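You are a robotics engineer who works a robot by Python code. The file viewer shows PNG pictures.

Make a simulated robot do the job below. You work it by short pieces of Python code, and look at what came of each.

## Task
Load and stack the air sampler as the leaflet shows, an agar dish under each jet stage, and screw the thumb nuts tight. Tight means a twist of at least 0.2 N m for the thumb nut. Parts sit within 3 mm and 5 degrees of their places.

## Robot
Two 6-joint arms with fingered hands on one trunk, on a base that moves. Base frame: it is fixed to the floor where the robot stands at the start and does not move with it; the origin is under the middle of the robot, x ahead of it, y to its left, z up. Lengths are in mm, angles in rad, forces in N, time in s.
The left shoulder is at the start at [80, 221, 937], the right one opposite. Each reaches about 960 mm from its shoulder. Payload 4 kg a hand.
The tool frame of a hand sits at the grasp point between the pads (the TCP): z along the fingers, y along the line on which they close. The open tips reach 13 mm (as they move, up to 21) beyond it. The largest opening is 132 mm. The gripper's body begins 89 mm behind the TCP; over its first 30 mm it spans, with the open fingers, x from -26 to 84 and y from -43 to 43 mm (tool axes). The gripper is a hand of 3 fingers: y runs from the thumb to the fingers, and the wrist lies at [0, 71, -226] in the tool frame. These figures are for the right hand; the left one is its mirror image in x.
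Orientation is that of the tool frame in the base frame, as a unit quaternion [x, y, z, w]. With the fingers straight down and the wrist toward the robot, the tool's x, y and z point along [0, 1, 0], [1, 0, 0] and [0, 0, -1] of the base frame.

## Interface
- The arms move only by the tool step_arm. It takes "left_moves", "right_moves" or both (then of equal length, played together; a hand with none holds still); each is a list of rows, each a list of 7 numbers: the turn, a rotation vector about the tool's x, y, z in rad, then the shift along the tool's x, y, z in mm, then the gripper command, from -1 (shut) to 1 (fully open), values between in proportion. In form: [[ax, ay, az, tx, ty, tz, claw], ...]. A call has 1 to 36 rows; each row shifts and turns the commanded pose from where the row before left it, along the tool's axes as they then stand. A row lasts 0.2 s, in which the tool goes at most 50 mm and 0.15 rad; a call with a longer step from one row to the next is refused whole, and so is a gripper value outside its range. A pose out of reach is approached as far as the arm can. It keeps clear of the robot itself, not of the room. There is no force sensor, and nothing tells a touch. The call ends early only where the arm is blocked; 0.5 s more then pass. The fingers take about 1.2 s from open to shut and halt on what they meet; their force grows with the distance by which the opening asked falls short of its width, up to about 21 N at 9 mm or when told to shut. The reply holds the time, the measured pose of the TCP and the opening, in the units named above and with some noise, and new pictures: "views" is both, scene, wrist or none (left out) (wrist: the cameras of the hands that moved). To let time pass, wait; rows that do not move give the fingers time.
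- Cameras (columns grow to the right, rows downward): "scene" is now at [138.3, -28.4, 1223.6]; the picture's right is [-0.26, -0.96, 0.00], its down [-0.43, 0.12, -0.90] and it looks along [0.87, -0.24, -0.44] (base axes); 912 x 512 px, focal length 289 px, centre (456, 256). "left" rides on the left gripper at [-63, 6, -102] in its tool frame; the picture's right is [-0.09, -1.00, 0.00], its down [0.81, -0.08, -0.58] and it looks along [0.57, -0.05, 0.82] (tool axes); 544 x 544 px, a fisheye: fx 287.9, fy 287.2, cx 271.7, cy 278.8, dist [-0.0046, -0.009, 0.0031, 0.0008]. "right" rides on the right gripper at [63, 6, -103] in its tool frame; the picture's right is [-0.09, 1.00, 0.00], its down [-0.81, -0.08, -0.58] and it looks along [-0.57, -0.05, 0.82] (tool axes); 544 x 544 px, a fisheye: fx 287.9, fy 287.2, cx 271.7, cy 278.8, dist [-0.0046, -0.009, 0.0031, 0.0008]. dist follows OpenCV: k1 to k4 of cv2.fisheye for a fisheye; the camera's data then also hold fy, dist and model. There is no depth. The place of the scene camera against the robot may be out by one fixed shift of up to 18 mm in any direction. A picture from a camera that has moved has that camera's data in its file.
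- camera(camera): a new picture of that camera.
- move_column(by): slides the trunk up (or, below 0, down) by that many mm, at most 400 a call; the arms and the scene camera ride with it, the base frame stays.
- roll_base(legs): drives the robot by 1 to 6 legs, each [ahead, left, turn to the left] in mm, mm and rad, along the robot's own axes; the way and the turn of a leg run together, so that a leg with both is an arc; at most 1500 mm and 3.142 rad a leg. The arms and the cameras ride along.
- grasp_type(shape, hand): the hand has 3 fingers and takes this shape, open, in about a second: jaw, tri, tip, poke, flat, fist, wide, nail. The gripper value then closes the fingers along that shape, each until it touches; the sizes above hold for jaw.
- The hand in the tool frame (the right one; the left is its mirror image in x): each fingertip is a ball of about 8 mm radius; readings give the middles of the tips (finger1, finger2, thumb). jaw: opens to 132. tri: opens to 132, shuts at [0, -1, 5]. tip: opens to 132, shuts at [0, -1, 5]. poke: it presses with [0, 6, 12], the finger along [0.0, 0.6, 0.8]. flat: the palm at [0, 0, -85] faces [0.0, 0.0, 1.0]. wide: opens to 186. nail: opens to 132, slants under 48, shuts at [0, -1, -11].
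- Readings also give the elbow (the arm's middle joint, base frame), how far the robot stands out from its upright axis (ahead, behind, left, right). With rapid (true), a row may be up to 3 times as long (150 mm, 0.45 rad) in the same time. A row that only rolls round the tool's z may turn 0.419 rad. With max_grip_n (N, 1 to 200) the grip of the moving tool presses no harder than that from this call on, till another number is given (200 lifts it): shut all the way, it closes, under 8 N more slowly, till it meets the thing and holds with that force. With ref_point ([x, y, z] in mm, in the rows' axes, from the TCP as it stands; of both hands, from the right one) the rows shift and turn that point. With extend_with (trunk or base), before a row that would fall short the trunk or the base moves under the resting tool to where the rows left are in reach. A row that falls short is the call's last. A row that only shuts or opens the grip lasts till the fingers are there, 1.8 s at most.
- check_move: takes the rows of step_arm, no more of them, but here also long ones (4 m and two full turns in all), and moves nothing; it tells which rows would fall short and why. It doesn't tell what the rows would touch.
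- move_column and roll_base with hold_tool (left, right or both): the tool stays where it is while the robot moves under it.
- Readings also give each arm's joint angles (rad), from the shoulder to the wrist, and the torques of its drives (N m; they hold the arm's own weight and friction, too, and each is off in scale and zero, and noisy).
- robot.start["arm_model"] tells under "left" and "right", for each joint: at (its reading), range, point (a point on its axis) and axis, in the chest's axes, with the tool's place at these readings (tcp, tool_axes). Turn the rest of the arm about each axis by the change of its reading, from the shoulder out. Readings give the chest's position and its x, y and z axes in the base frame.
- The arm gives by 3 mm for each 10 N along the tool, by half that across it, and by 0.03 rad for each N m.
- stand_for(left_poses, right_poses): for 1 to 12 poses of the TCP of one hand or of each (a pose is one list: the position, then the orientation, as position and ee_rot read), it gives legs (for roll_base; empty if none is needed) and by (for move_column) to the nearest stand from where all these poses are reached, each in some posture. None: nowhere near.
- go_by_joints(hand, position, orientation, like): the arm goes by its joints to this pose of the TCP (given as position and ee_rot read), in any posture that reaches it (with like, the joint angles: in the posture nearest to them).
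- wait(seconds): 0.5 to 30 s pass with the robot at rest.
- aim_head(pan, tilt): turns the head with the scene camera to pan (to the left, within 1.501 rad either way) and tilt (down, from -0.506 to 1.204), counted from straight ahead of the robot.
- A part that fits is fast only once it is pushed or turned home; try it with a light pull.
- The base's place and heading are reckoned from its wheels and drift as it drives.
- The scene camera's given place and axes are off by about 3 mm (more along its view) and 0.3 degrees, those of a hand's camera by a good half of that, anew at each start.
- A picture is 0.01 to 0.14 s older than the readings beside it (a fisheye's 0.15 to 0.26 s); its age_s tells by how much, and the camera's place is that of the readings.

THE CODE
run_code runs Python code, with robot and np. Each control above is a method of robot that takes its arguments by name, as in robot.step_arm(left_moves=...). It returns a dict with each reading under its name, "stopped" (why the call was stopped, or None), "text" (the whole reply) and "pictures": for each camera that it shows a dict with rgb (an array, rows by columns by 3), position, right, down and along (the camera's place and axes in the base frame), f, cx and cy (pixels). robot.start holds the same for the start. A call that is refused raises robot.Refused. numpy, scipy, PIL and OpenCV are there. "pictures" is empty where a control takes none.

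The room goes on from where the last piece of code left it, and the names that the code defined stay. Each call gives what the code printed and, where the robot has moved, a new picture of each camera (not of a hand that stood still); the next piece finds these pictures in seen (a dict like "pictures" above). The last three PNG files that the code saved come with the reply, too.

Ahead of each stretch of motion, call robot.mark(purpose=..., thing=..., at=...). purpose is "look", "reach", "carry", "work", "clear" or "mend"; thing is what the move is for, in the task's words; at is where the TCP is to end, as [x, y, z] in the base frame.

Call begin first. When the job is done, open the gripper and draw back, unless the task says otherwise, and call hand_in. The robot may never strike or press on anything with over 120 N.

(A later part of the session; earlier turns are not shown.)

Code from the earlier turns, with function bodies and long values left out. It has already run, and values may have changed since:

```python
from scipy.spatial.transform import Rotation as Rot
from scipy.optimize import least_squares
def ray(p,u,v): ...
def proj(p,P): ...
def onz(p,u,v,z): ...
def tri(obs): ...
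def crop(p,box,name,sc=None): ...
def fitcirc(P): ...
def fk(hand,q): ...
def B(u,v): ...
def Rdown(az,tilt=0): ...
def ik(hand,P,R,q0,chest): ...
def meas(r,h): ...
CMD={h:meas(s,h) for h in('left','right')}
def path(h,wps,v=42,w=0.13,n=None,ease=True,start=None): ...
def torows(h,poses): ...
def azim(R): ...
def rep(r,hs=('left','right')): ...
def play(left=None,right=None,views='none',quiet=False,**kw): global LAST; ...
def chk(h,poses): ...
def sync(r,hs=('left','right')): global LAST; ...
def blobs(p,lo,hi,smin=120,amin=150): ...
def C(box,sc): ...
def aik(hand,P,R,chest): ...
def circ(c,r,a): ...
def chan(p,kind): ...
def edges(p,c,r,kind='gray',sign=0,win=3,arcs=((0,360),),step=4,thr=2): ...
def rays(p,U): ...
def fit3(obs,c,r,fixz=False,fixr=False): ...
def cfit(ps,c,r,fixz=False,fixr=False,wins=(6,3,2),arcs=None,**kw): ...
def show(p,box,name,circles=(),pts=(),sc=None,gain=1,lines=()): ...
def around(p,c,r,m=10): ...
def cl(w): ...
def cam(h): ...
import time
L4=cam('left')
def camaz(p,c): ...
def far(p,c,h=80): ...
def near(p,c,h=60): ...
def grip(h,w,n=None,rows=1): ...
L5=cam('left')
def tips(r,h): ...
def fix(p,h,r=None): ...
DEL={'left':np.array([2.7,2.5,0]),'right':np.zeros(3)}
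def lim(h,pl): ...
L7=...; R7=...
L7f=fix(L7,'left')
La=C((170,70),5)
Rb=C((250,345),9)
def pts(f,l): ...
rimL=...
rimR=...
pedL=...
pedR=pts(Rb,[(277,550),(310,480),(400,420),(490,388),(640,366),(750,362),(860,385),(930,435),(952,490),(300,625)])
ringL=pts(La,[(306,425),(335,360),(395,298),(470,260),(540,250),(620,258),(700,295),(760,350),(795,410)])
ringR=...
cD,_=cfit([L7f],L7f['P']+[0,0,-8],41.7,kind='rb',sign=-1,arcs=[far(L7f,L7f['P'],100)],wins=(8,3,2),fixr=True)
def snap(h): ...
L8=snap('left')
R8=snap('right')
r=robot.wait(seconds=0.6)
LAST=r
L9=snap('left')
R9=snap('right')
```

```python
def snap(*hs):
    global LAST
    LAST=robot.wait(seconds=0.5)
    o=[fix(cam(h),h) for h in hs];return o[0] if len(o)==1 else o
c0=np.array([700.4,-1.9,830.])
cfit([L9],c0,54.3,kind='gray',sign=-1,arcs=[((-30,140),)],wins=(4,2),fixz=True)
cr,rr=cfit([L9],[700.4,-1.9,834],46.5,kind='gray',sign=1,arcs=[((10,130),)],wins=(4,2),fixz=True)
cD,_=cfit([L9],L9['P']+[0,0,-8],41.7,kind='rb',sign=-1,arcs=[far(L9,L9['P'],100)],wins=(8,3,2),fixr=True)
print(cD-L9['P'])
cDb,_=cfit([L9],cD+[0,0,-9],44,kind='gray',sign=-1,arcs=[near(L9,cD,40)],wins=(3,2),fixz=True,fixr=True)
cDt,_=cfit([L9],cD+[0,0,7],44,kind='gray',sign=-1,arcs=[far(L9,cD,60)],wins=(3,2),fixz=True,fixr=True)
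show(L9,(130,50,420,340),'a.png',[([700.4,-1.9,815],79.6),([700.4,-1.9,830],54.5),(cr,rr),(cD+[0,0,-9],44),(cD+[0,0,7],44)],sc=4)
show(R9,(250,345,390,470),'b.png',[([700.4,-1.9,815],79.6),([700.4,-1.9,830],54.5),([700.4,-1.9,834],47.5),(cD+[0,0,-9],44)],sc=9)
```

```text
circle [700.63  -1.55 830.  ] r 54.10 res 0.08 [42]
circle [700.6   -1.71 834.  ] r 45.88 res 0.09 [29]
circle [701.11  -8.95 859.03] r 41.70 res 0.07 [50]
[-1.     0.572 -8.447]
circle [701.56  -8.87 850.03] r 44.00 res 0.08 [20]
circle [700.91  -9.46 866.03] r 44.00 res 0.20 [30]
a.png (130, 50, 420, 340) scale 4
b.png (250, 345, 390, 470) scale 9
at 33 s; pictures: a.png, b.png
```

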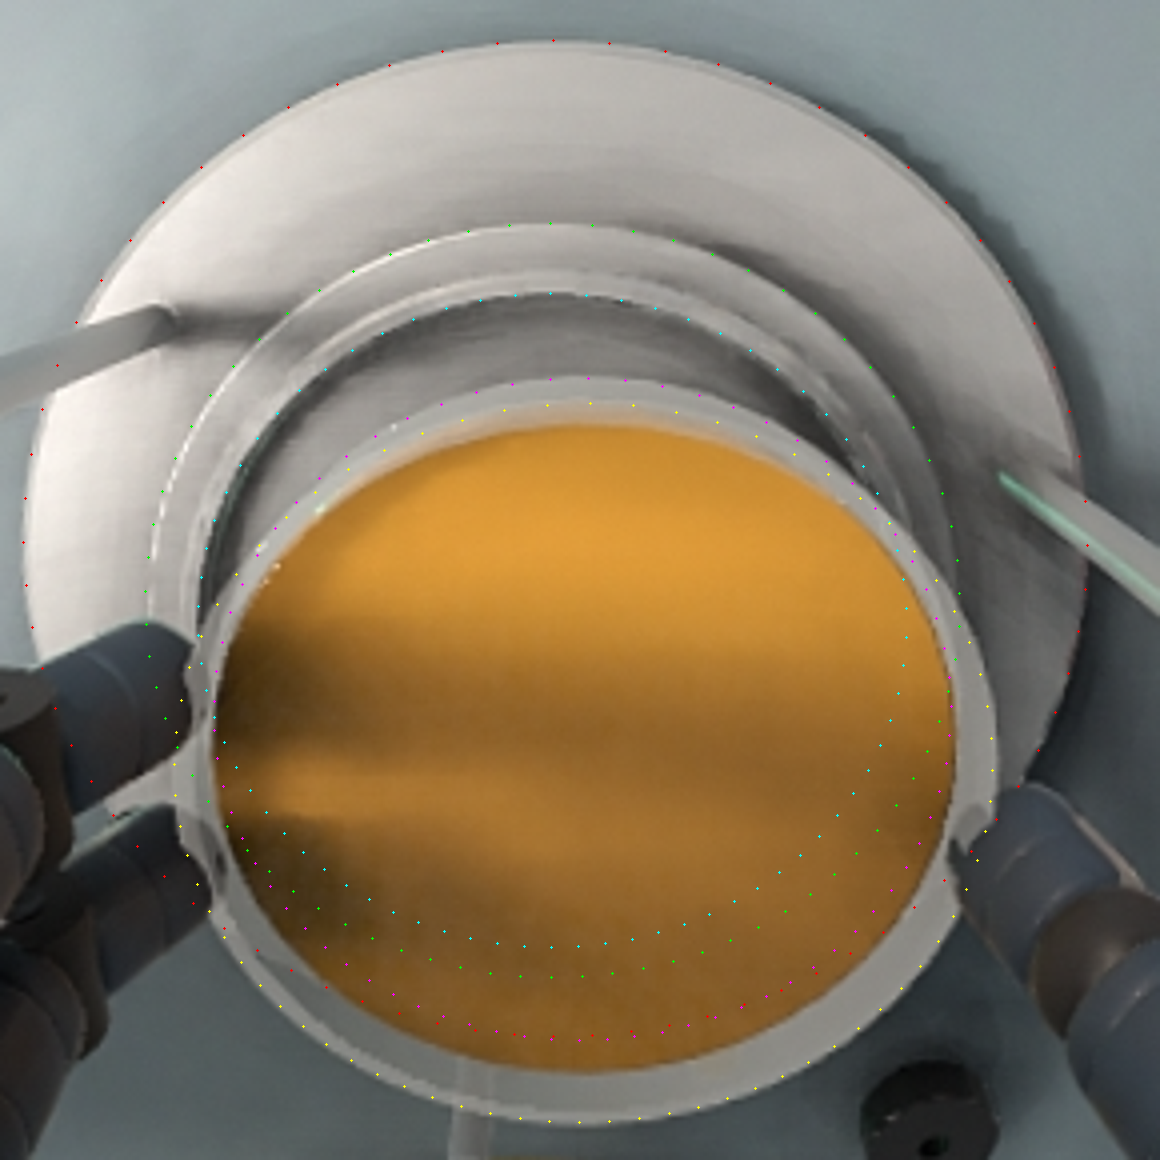

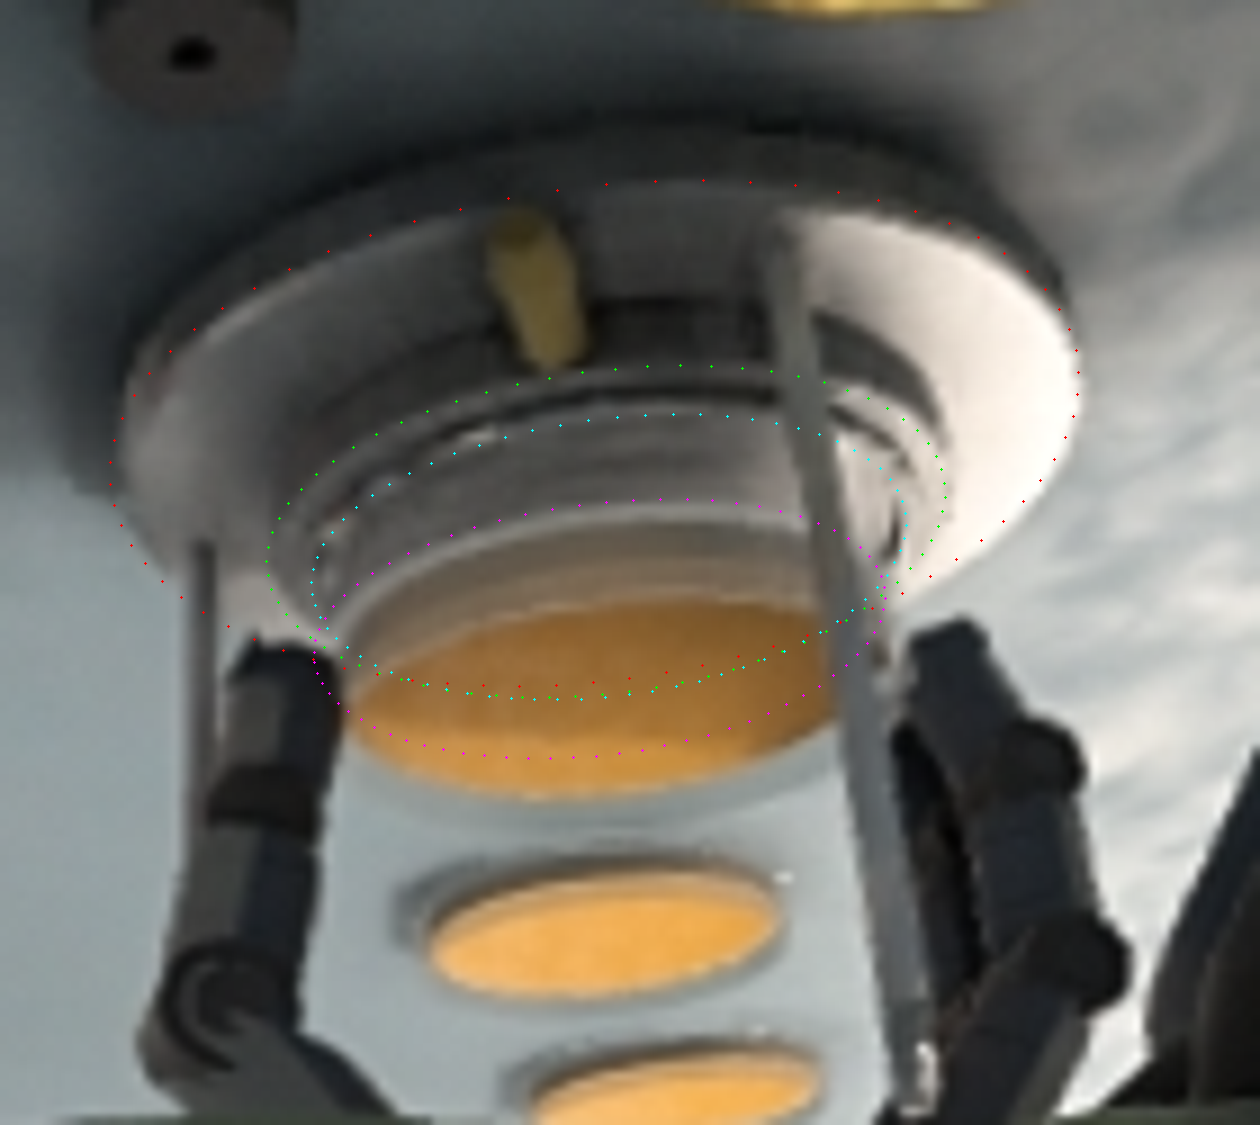

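```python
SEAT=np.array([700.6,-1.7])
def rel(h,d,v=10,R=None,c=None,**kw): return play(**{h:path(h,[(CMD[h][0]+np.array(d,float),R,c)],v=v)},**kw)
robot.mark(purpose='carry',thing='agar dish',at=[701.5,-2.3,847])
r=rel('left',[-0.6,7.3,-13],v=8)
L10,R10=snap('left','right')
def dishfit(p,c0=None,h=100):
    c0=p['P']+[0,0,-8] if c0 is None else np.array(c0,float)
    return cfit([p],c0,41.7,kind='rb',sign=-1,arcs=[far(p,c0,h)],wins=(8,3,2),fixr=True)[0]
cD=dishfit(L10);print(L10['P'])
cfit([L10],[700.5,-1.9,815],79.5,kind='gray',sign=-1,arcs=[((-40,140),)],wins=(6,2),fixz=True)
cfit([L9,L10],[700.5,-1.9,830],54.1,kind='gray',sign=-1,arcs=[((-20,130),)]*2,wins=(4,2))
show(L10,(130,60,420,340),'a.png',[([*SEAT,834],45.9),(cD+[0,0,-9],44)],sc=4)
```

```text
left P [700.8  -2.3 853.3] az 144.9 err [-0.6 -2.6  1.3] [-0.002  0.004 -0.001] w 82.6 q [-0.25 -0.03  0.    2.07  0.23 -1.38  2.82]
t 33.6 stopped None chest [224.0, -91.5, 1336.6]
circle [699.28  -2.15 846.53] r 41.70 res 0.07 [51]
[700.216  -2.79  854.969]
circle [699.03  -2.74 815.  ] r 79.20 res 0.07 [42]
circle [704.55   4.75 849.29] r 46.80 res 0.17 [38, 21]
a.png (130, 60, 420, 340) scale 4
at 34 s; pictures: scene, left, a.png
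```

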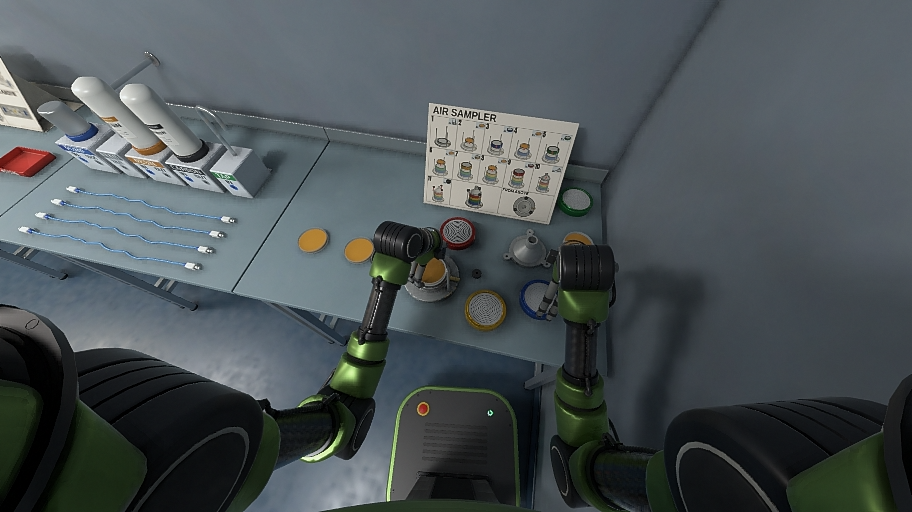

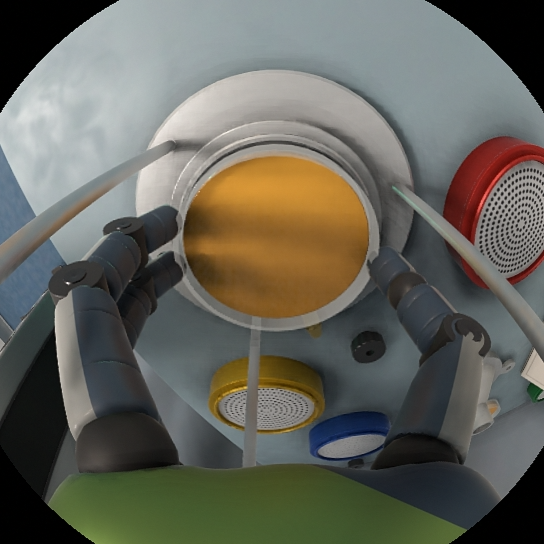

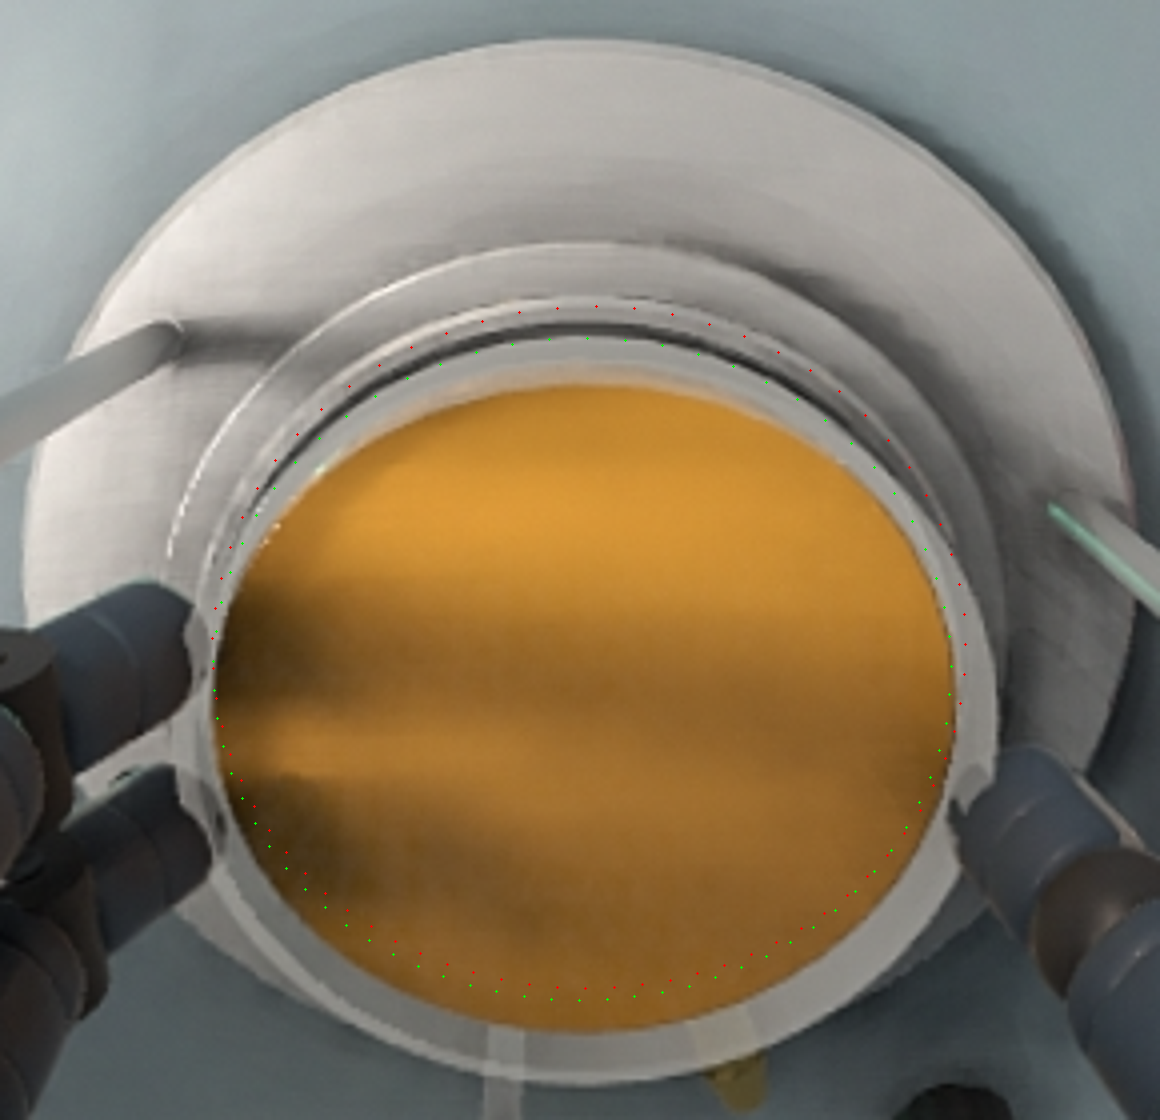

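```python
r=rel('left',[-0.1,-0.3,-7.5],v=4)
L11=snap('left');cD=dishfit(L11);print(L11['P'],cD-L11['P'])
robot.mark(purpose='clear',thing='agar dish',at=[701,-2,990])
r=grip('left',102)
L12,R12=snap('left','right');cD=dishfit(L12)
cB,_=cfit([L12],[699,-2.7,815],79.5,kind='gray',sign=-1,arcs=[((-40,140),)],wins=(6,2),fixz=True)
show(L12,(130,60,420,350),'a.png',[([*cB[:2],834],45.9),(cD+[0,0,-9],44)],sc=4)
show(R12,(250,345,390,470),'b.png',sc=8)
```

```text
left P [701.1  -0.8 847. ] az 144.9 err [-0.2 -0.8  2.5] [-0.002  0.004 -0.001] w 82.6 q [-0.25 -0.04  0.    2.05  0.23 -1.35  2.82]
t 35.0 stopped None chest [223.8, -91.7, 1336.7]
circle [701.43   1.07 839.89] r 41.70 res 0.15 [50]
[701.348  -1.133 847.802] [ 0.084  2.204 -7.916]
left P [701.7  -0.1 845.5] az 145.0 err [ 0.4 -0.1  1. ] [-0.002  0.004  0.   ] w 101.4 q [-0.25 -0.04  0.    2.05  0.23 -1.35  2.82]
t 36.7 stopped None chest [224.0, -91.6, 1336.6]
[[-11.6, 58.8, 4.7], [11.1, 59.8, 4.9], [0.3, -60.8, 4.1]]
circle [701.11   0.44 838.86] r 41.70 res 0.16 [50]
circle [699.4  -2.3 815. ] r 78.82 res 0.08 [42]
a.png (130, 60, 420, 350) scale 4
b.png (250, 345, 390, 470) scale 8
at 37 s; pictures: scene, left, a.png, b.png
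```

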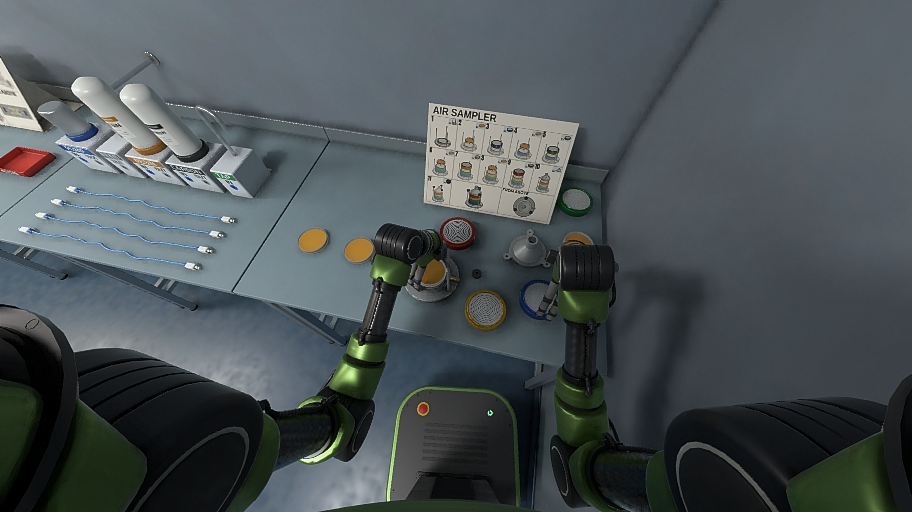

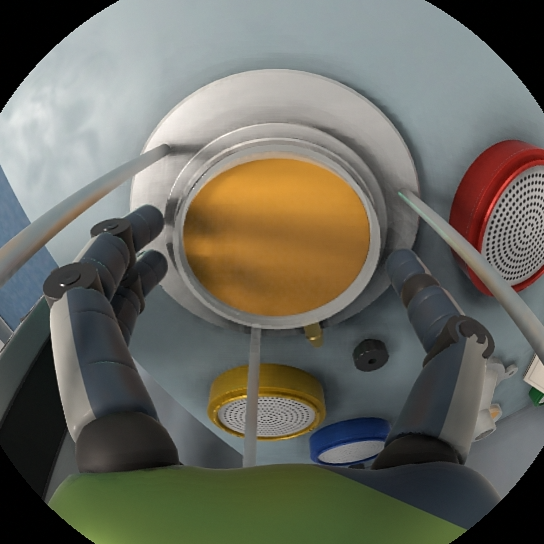

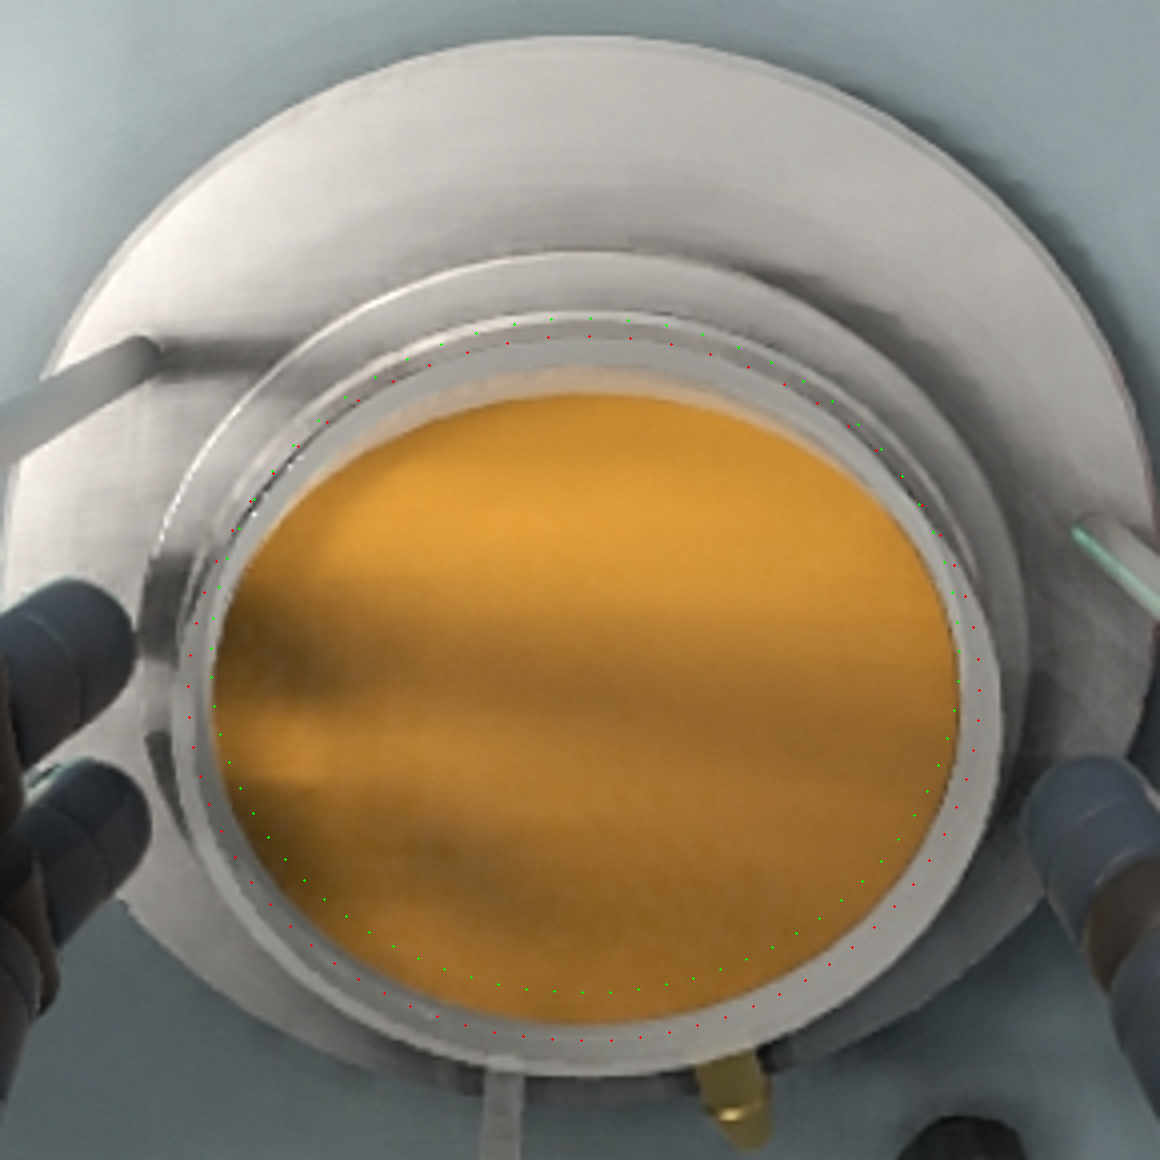

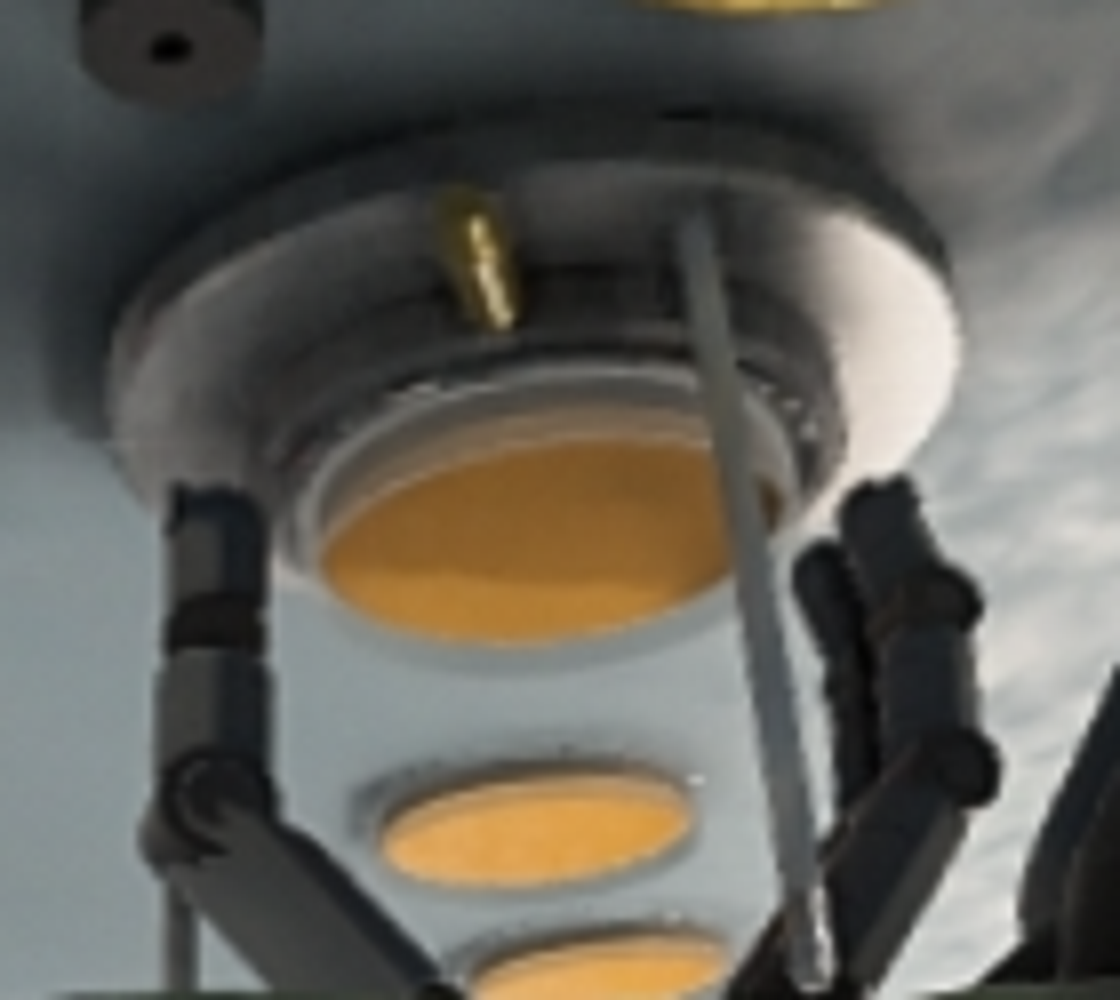

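```python
def fitT(p,U,c,r):
    O=np.array(p['position']);D=rays(p,U)
    def res(x):
        n=np.array([x[3],x[4],1.]);n/=np.linalg.norm(n);t=((x[:3]-O)@n)/(D@n);P=O+D*t[:,None]
        return np.linalg.norm(P-x[:3],axis=1)-r
    o=least_squares(res,[*c,0,0],loss='cauchy',f_scale=.3);x=o.x
    print('tiltfit',x[:3].round(2),'tilt deg %.2f toward az %.0f'%(np.degrees(np.hypot(x[3],x[4])),np.degrees(np.arctan2(x[4],x[3]))%360),'res %.2f'%np.median(np.abs(o.fun)));return x
def dishT(p,c=None):
    c=dishfit(p,c)
    # inner rim edge on the near side + outer rim on the far side both lie in the rim plane
    Ua=edges(p,c,41.7,kind='rb',sign=-1,arcs=far(p,c,105),win=4);fitT(p,Ua,c,41.7)
    ct=c+[0,0,7]
    Un=edges(p,ct,41.9,kind='rb',sign=-1,arcs=near(p,c,45),win=6);Uf=edges(p,ct,44,kind='gray',sign=-1,arcs=far(p,c,60),win=5)
    O=np.array(p['position']);D=np.vstack([rays(p,Un),rays(p,Uf),rays(p,Ua)]);rr=np.r_[[41.9]*len(Un),[44.]*len(Uf),[41.7]*len(Ua)];hh=np.r_[[7.]*(len(Un)+len(Uf)),[0.]*len(Ua)]
    def res(x):
        n=np.array([x[3],x[4],1.]);n/=np.linalg.norm(n);cc=x[:3]+hh[:,None]*n;t=((cc-O)@n)/(D@n);P=O+D*t[:,None]
        return np.linalg.norm(P-cc,axis=1)-rr
    o=least_squares(res,[*c,0,0],loss='cauchy',f_scale=.3);x=o.x
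    print('  full',x[:3].round(2),'tilt',np.degrees(x[3:]).round(2),'res %.2f'%np.median(np.abs(o.fun)),'rel TCP',(x[:3]-p['P']).round(2));return x
for p in (L9,L10,L11,L12): dishT(p)
for p in (L10,L11,L12):
    cfit([p],[699.3,-2.5,830],54.1,kind='gray',sign=-1,arcs=[((-30,140),)],wins=(3,2),fixr=True)
```

```text
circle [701.11  -8.95 859.03] r 41.70 res 0.07 [50]
tiltfit [701.34  -8.94 858.98] tilt deg 0.53 toward az 5 res 0.04
  full [701.31  -8.94 859.18] tilt [0.49 0.  ] res 0.13 rel TCP [-0.8   0.58 -8.3 ]
circle [699.28  -2.15 846.53] r 41.70 res 0.07 [51]
tiltfit [699.47  -2.16 846.49] tilt deg 0.42 toward az 360 res 0.04
  full [699.43  -2.19 846.69] tilt [ 0.37 -0.09] res 0.13 rel TCP [-0.79  0.6  -8.28]
circle [701.43   1.07 839.89] r 41.70 res 0.15 [50]
tiltfit [700.61  -0.72 839.5 ] tilt deg 2.54 toward az 248 res 0.04
  full [700.71  -0.47 839.71] tilt [-0.83 -1.99] res 0.15 rel TCP [-0.64  0.66 -8.09]
circle [701.11   0.44 838.86] r 41.70 res 0.16 [50]
tiltfit [700.09  -1.08 838.5 ] tilt deg 2.40 toward az 232 res 0.03
  full [700.05  -1.25 838.64] tilt [-1.48 -2.11] res 0.15 rel TCP [-0.61  0.74 -7.53]
circle [699.13  -2.52 828.66] r 54.10 res 0.07 [41]
circle [699.96  -1.56 829.06] r 54.10 res 0.05 [40]
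circle [699.42  -2.31 828.29] r 54.10 res 0.05 [40]
at 37 s; pictures: none, as the robot has not moved
```

```python
robot.mark(purpose='mend',thing='agar dish',at=[700.3,-2,845])
r=grip('left',None,5)
r=play(left=path('left',[(CMD['left'][0]+[-1.3,-2.0,-0.5],None,None)],v=1.2,ease=False))
L13=snap('left');dishT(L13)
cfit([L13],[699.3,-2.5,830],54.1,kind='gray',sign=-1,arcs=[((-30,140),)],wins=(3,2),fixr=True)
```

```text
left P [701.8  -0.1 845.4] az 145.0 err [ 0.5 -0.1  0.9] [-0.002  0.004  0.   ] w 81.8 q [-0.25 -0.04  0.    2.05  0.23 -1.35  2.82]
t 38.6 stopped None chest [224.0, -91.6, 1336.6]
[[-11.9, 50.2, 4.0], [12.1, 49.8, 4.5], [0.1, -50.9, 3.7]]
left P [700.9  -2.3 845. ] az 145.0 err [ 0.9 -0.3  1. ] [-0.002  0.004  0.   ] w 81.7 q [-0.26 -0.04  0.    2.05  0.23 -1.35  2.82]
t 39.4 stopped None chest [224.0, -91.6, 1336.6]
circle [701.02  -1.72 838.24] r 41.70 res 0.15 [51]
tiltfit [700.19  -3.08 837.95] tilt deg 2.11 toward az 235 res 0.03
  full [700.3   -2.82 838.17] tilt [-1.09 -1.38] res 0.13 rel TCP [-0.55  0.5  -7.37]
circle [700.73  -2.47 828.56] r 54.10 res 0.06 [41]
at 40 s; pictures: scene, left
```

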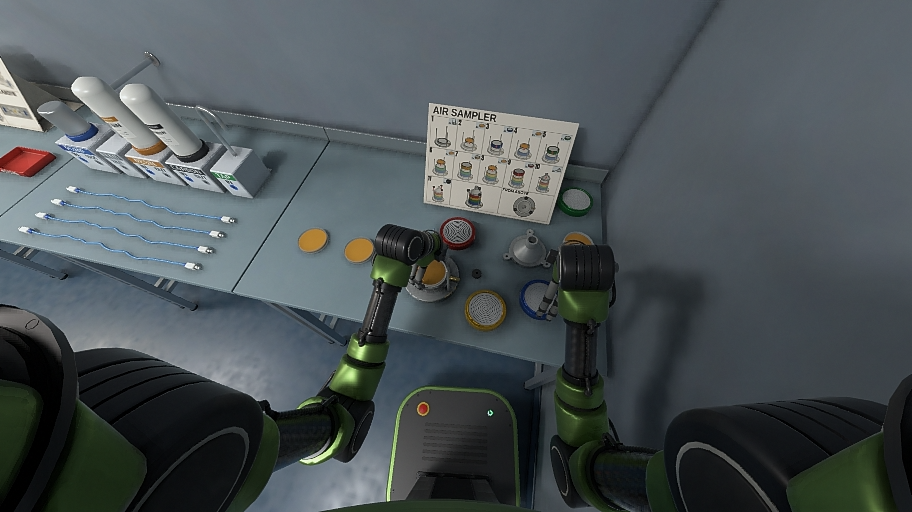

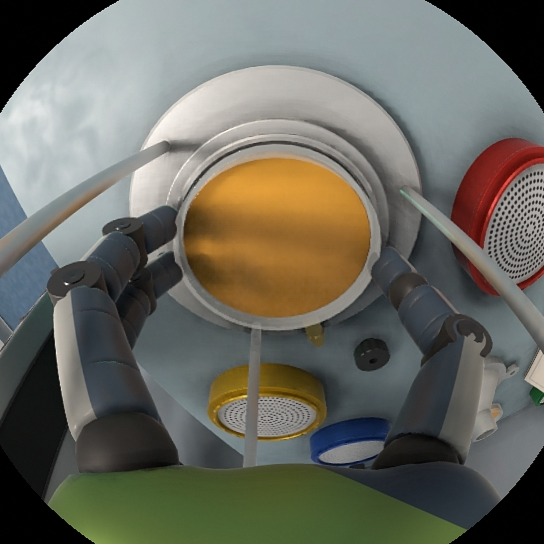

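```python
robot.mark(purpose='clear',thing='agar dish',at=[701,-2,990])
r=grip('left',102)
L14=snap('left');x=dishT(L14)
cP,_=cfit([L14],[699.3,-2.5,830],54.1,kind='gray',sign=-1,arcs=[((-30,140),)],wins=(3,2),fixr=True)
show(L14,(130,60,420,350),'a.png',sc=4)
```

```text
left P [700.6  -2.7 844.9] az 145.0 err [ 0.6 -0.7  0.9] [-0.002  0.004  0.   ] w 99.6 q [-0.26 -0.04  0.    2.05  0.23 -1.35  2.82]
t 41.0 stopped None chest [224.0, -91.6, 1336.6]
[[-11.4, 59.1, 4.5], [12.2, 58.8, 4.6], [0.1, -60.3, 3.3]]
circle [700.15  -2.73 837.3 ] r 41.70 res 0.07 [50]
tiltfit [700.26  -2.66 837.28] tilt deg 0.25 toward az 28 res 0.03
  full [700.2   -2.84 837.42] tilt [ 0.18 -0.13] res 0.12 rel TCP [-0.56  0.66 -8.51]
circle [700.84  -2.31 829.22] r 54.10 res 0.06 [41]
a.png (130, 60, 420, 350) scale 4
at 42 s; pictures: scene, left, a.png
```

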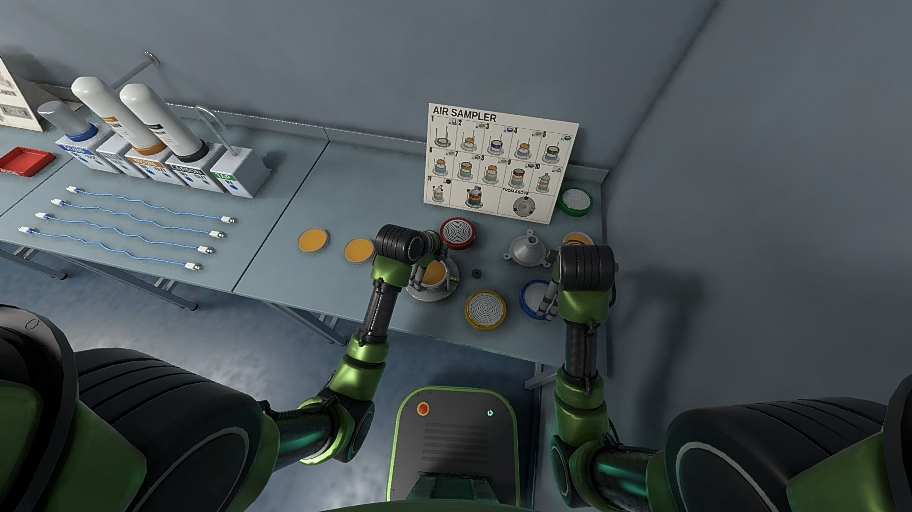

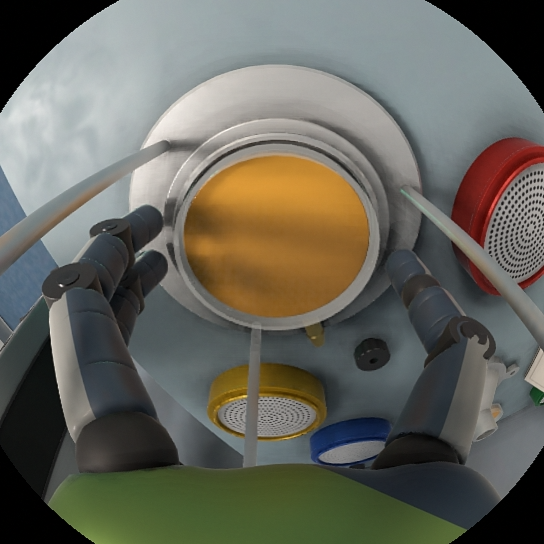

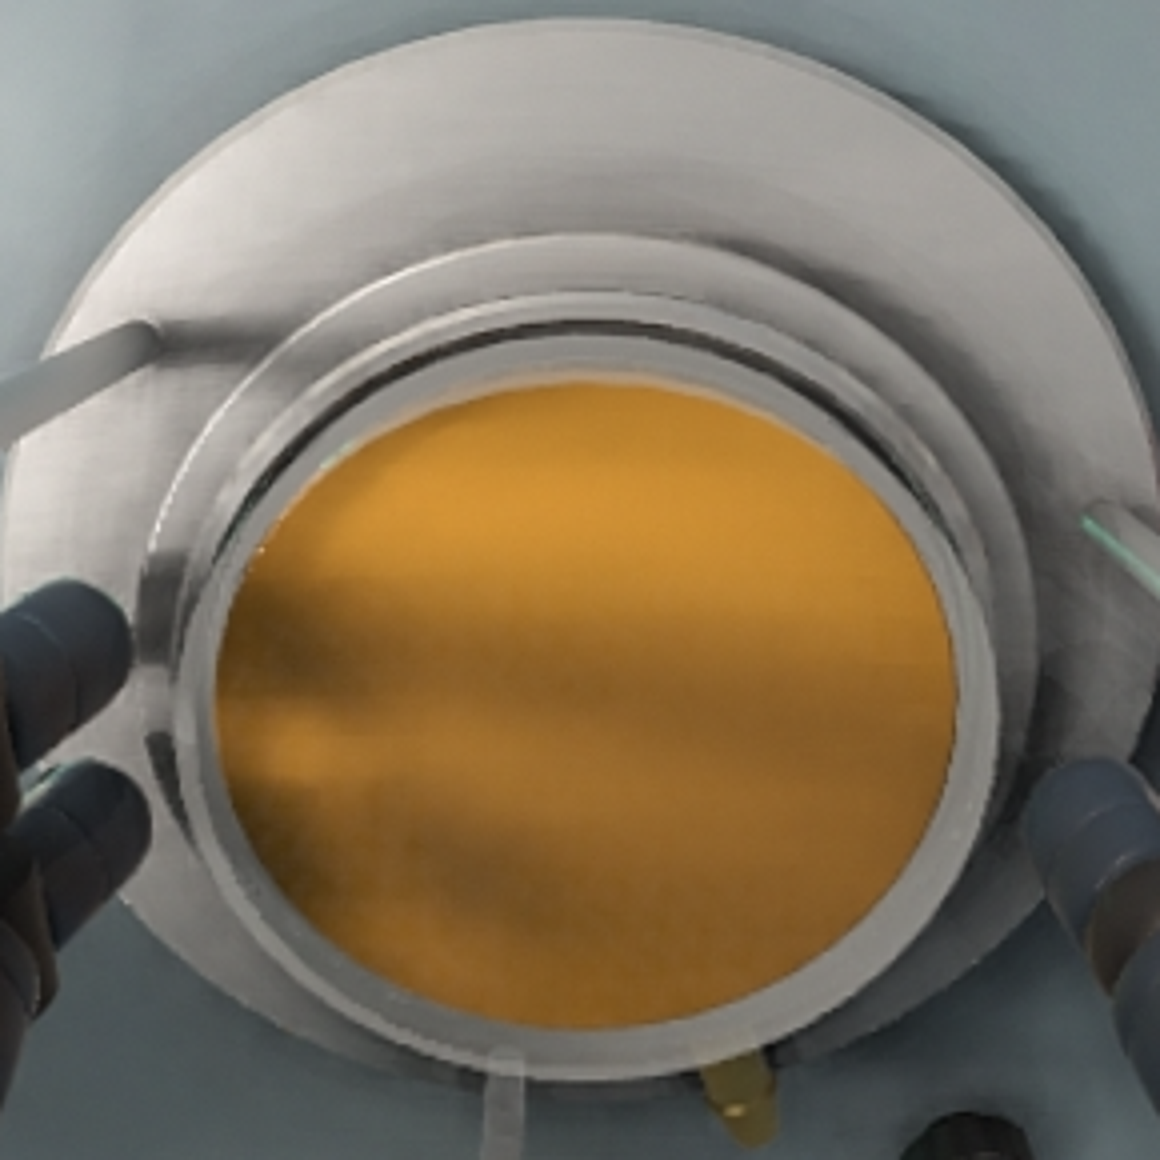

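```python
DEL['right']=np.array([-1.8,0.5,0])
R14=fix(cam('right'),'right');print(R14['P'],CMD['right'][0])
cb,rb=cfit([R14],[638.4,-308.5,828],44,fixz=True,kind='br',sign=1)
d3=dishfit(fix(L4,'left'),[777,226,809]);d3=dishfit(fix(L5,'left'),d3,70)
pl=path('left',[([701,-2,900],None,None),([703,8,975],None,None),([735,110,985],None,cl(106)),([776,222,880],None,None),([777,226,858],None,None)],v=42)
pr=path('right',[([cb[0],cb[1],872],Rdown(160),1.0)],n=8)
if lim('left',pl) and lim('right',pr):
    robot.mark(purpose='reach',thing='blue jet stage',at=[float(cb[0]),float(cb[1]),872])
    r=play(left=pl,right=pr)
    L15,R15=snap('left','right')
    cb,rb=cfit([R14,R15],cb,44,kind='br',sign=1,arcs=[far(p,cb,100) for p in(R14,R15)],wins=(8,4,2))
    d3=dishfit(L15,d3)
    show(R15,around(R15,cb,68),'a.png',[(cb,rb)],gain=1.5)
```

```text
[ 625.264 -305.055  934.459] [ 626.8 -305.7  934.9]
circle [ 640.17 -304.47  828.  ] r 44.43 res 0.15 [83]
circle [774.69 225.21 809.31] r 41.70 res 0.03 [50]
circle [774.38 226.81 809.69] r 41.70 res 0.03 [14]
qmin [-0.26 -0.01  0.    1.79  0.23 -1.8   2.32] qmax [ 0.32  0.24  0.    2.25  0.54 -1.4   2.88]
every row is in reach
qmin [-0.12 -0.21  0.    2.3  -0.3  -1.63 -2.78] qmax [-0.12 -0.16  0.    2.44 -0.3  -1.44 -2.73]
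every row is in reach
left P [776.8 225.8 859.9] az 145.0 err [-0.2 -0.2  1.9] [-0.005  0.004  0.   ] w 103.5 q [ 0.33  0.19  0.    1.81  0.54 -1.55  2.33]
right P [ 638.9 -304.3  871.6] az 160.0 err [-1.274  0.166 -0.4  ] [-0.001  0.002  0.001] w 132.1 q [-0.13 -0.22  0.    2.31 -0.3  -1.45 -2.73]
t 44.4 stopped None chest [224.8, -90.2, 1336.3]
circle [ 639.01 -305.52  831.16] r 44.07 res 0.23 [47, 39]
circle [777.47 225.73 810.15] r 41.70 res 0.05 [50]
a.png (134, 78, 397, 323) scale 4
at 45 s; pictures: scene, right, left, a.png
```

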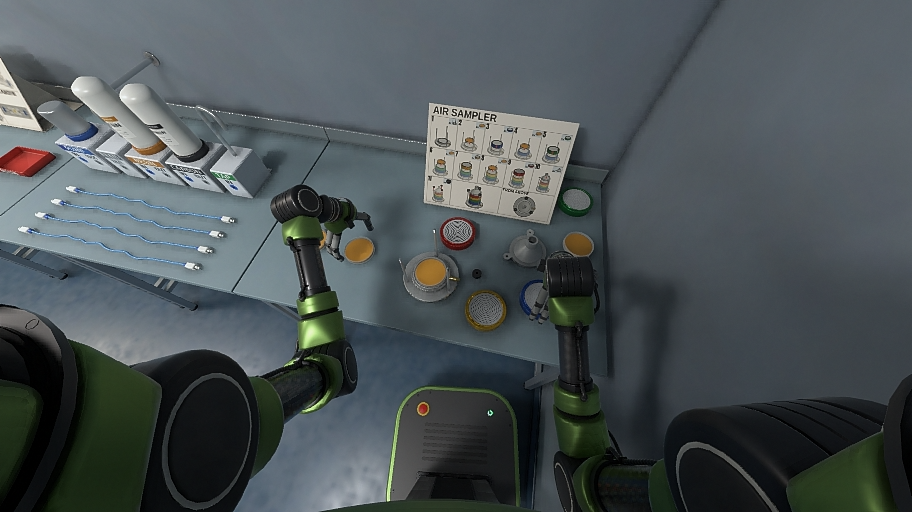

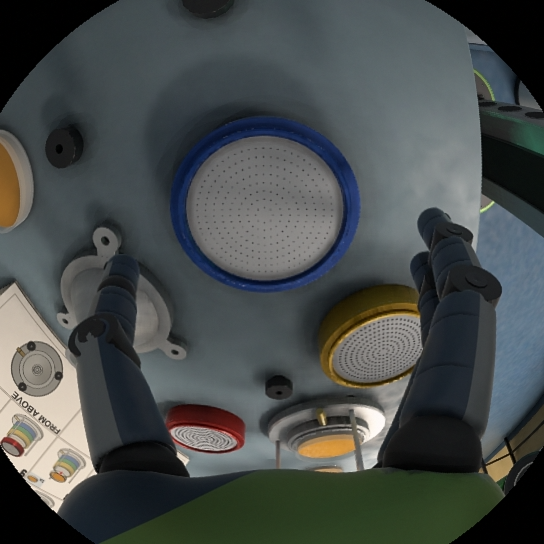

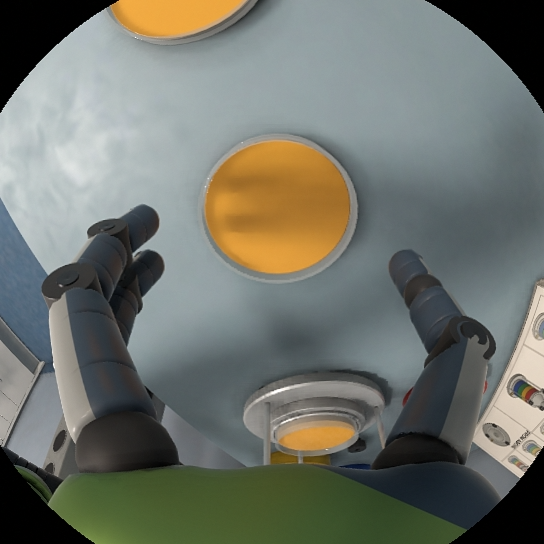

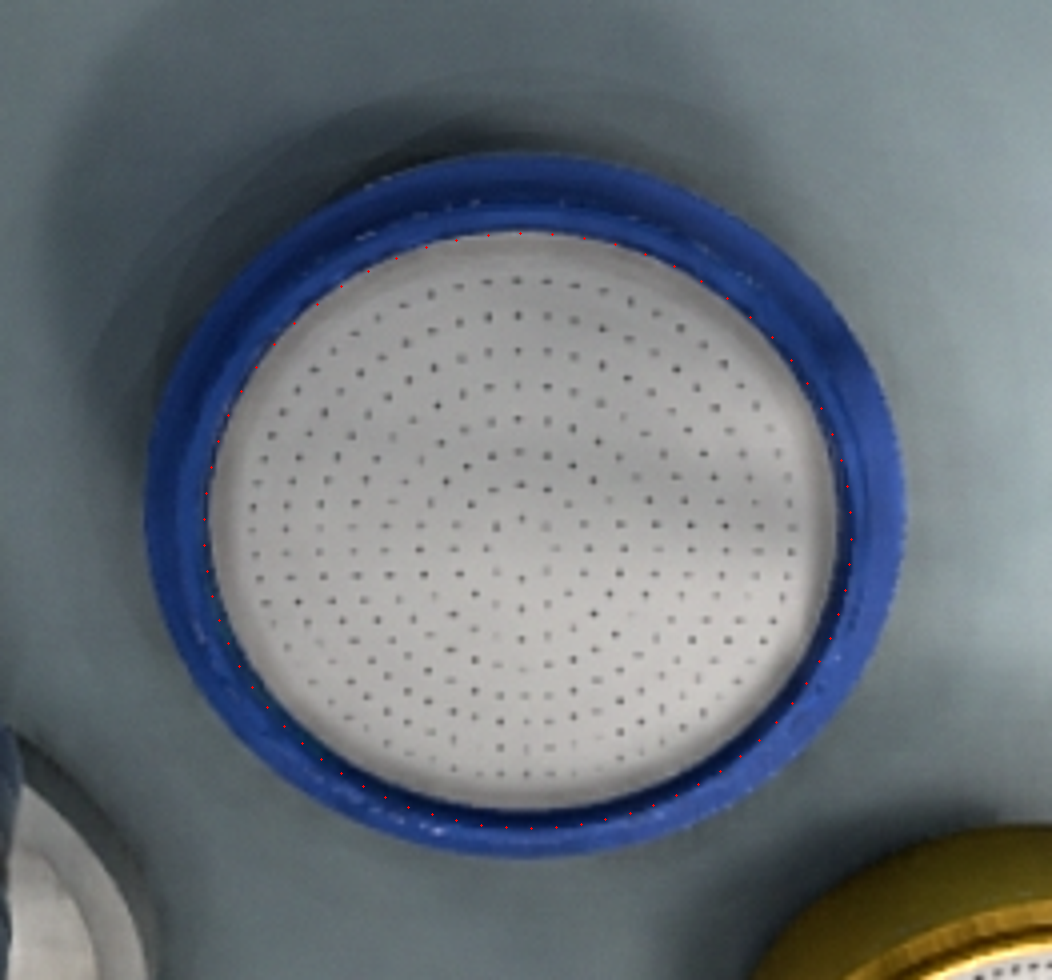

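```python
ps=[R14,R15]
c1,r1=cfit(ps,[639,-305,827],44.5,kind='gray',sign=-1,arcs=[far(p,cb,90) for p in ps],wins=(5,3,2))
c2,r2=cfit(ps,[639,-305,827],54,kind='br',sign=-1,arcs=[far(p,cb,85) for p in ps],wins=(5,3,2))
c3,r3=cfit(ps,[639,-305,831],45,kind='gray',sign=-1,arcs=[near(p,cb,60) for p in ps],wins=(5,3,2))
for p in ps:
    cfit([p],[639,-305,827],54,kind='br',sign=-1,arcs=[far(p,cb,85)],wins=(5,3,2),fixr=True)
    cfit([p],[639,-305,827],44.5,kind='gray',sign=-1,arcs=[far(p,cb,90)],wins=(5,3,2),fixz=True)
    cfit([p],[639,-305,801],54,kind='br',sign=-1,arcs=[near(p,cb,45)],wins=(5,3,2),fixr=True,fixz=True)
cy,ry=cfit([R14],[602,-158,827],54,kind='rb',sign=-1,arcs=[far(R14,np.array([602,-158,827]),85)],wins=(8,3,2),fixz=True)
cy2,ry2=cfit([R14],[602,-158,801],54,kind='rb',sign=-1,arcs=[near(R14,np.array([602,-158,827]),70)],wins=(8,3,2),fixz=True)
show(R15,around(R15,cb,68),'a.png',[(c1,r1),(c2,r2),(c3,r3),([c2[0],c2[1],801],54)],gain=1.5)
```

```text
circle [ 642.38 -300.99  813.5 ] r 47.68 res 0.15 [45, 45]
circle [ 641.96 -301.55  814.43] r 57.92 res 0.12 [43, 43]
circle [ 638.36 -307.95  833.37] r 42.00 res 0.17 [26, 30]
circle [ 639.99 -304.52  827.49] r 54.00 res 0.07 [43]
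circle [ 640.38 -304.15  827.  ] r 44.30 res 0.10 [45]
circle [ 641.   -303.19  801.  ] r 54.00 res 0.29 [23]
circle [ 639.62 -305.6   825.54] r 54.00 res 0.06 [43]
circle [ 639.52 -305.88  827.  ] r 43.76 res 0.08 [45]
circle [ 640.06 -304.94  801.  ] r 54.00 res 0.37 [19]
circle [ 602.65 -154.55  827.  ] r 53.78 res 0.14 [43]
circle [ 602.9  -153.39  801.  ] r 54.25 res 0.07 [35]
a.png (134, 78, 397, 323) scale 4
at 45 s; pictures: a.png
```

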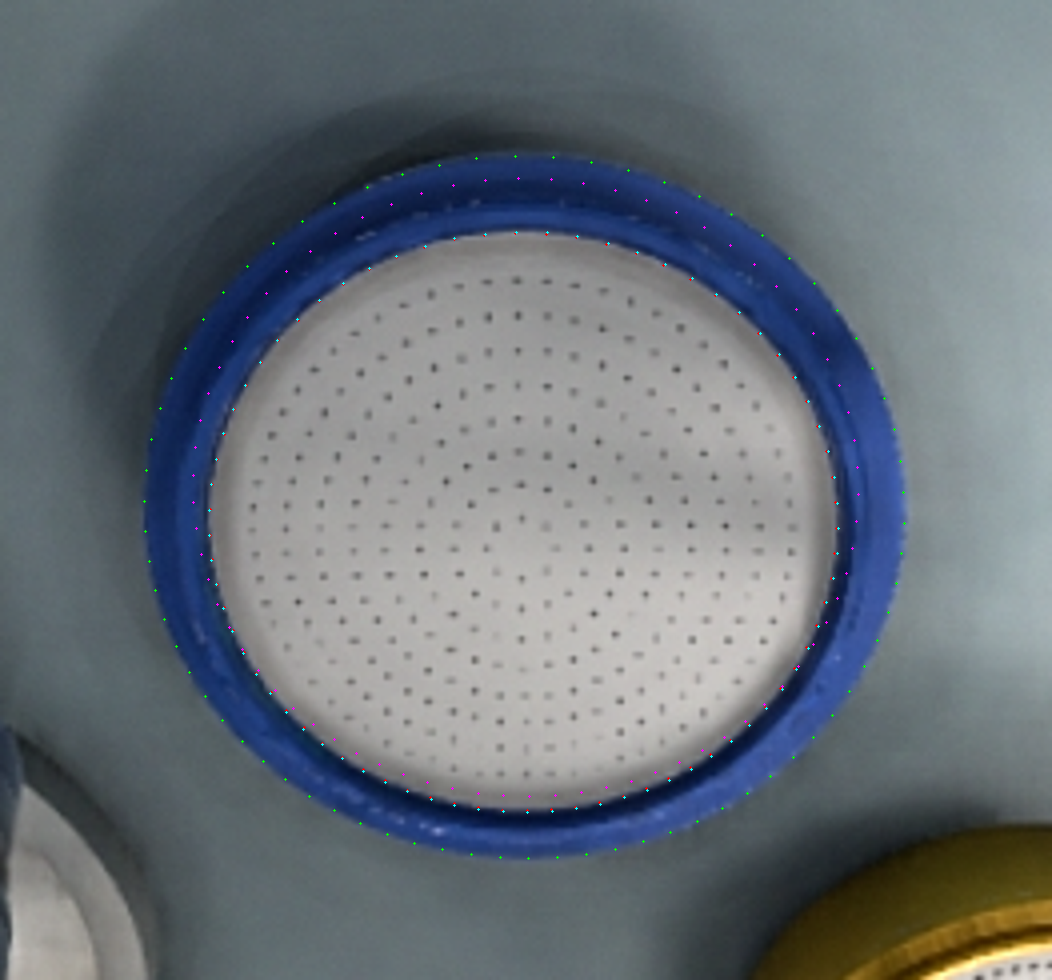

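```python
robot.mark(purpose='reach',thing='blue jet stage',at=[640,-305.3,821])
r=play(right=path('right',[([641,-305.5,821],None,cl(126))],v=25))
R16=snap('right')
def stagefit(p,c0,kind,h=85,sign=-1,wins=(8,3,2)):
    c0=np.array(c0,float);return cfit([p],c0,54,kind=kind,sign=sign,arcs=[far(p,c0,h)],wins=wins,fixr=True)[0]
c=stagefit(R16,[640,-305,826.5],'br',65);print(R16['P'],R16['Rt'].T@(c-R16['P']))
r=grip('right',None,15)
R17=snap('right')
c=stagefit(R17,[640,-305,826.5],'br',65);print(R17['P'],R17['Rt'].T@(c-R17['P']))
show(R17,(100,100,460,400),'a.png',[(c,54)],[R17['P']+R17['Rt']@np.array(t) for t in r['right_fingertips']],gain=1.5,sc=3)
```

```text
right P [ 640.3 -305.8  820.5] az 160.0 err [-0.7 -0.3 -0.5] [-0.002  0.003  0.001] w 127.0 q [-0.12 -0.26  0.    2.19 -0.3  -1.29 -2.69]
t 46.3 stopped None chest [224.8, -90.1, 1336.3]
circle [ 640.26 -305.41  824.63] r 54.00 res 0.06 [33]
[ 639.464 -305.34   819.628] [-0.193 -0.768 -4.998]
right P [ 640.6 -304.5  821. ] az 160.0 err [-0.4  1.   0. ] [-0.001  0.002  0.001] w 104.6 q [-0.12 -0.26  0.    2.19 -0.3  -1.29 -2.69]
t 48.8 stopped None chest [224.9, -90.2, 1336.3]
[[11.9, 55.8, 5.9], [-11.4, 55.8, 4.4], [0.2, -63.9, 5.4]]
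circle [ 640.48 -305.56  824.46] r 54.00 res 0.12 [33]
[ 639.477 -305.303  819.528] [-0.085 -1.024 -4.934]
a.png (100, 100, 460, 400) scale 3
at 49 s; pictures: scene, right, a.png
```

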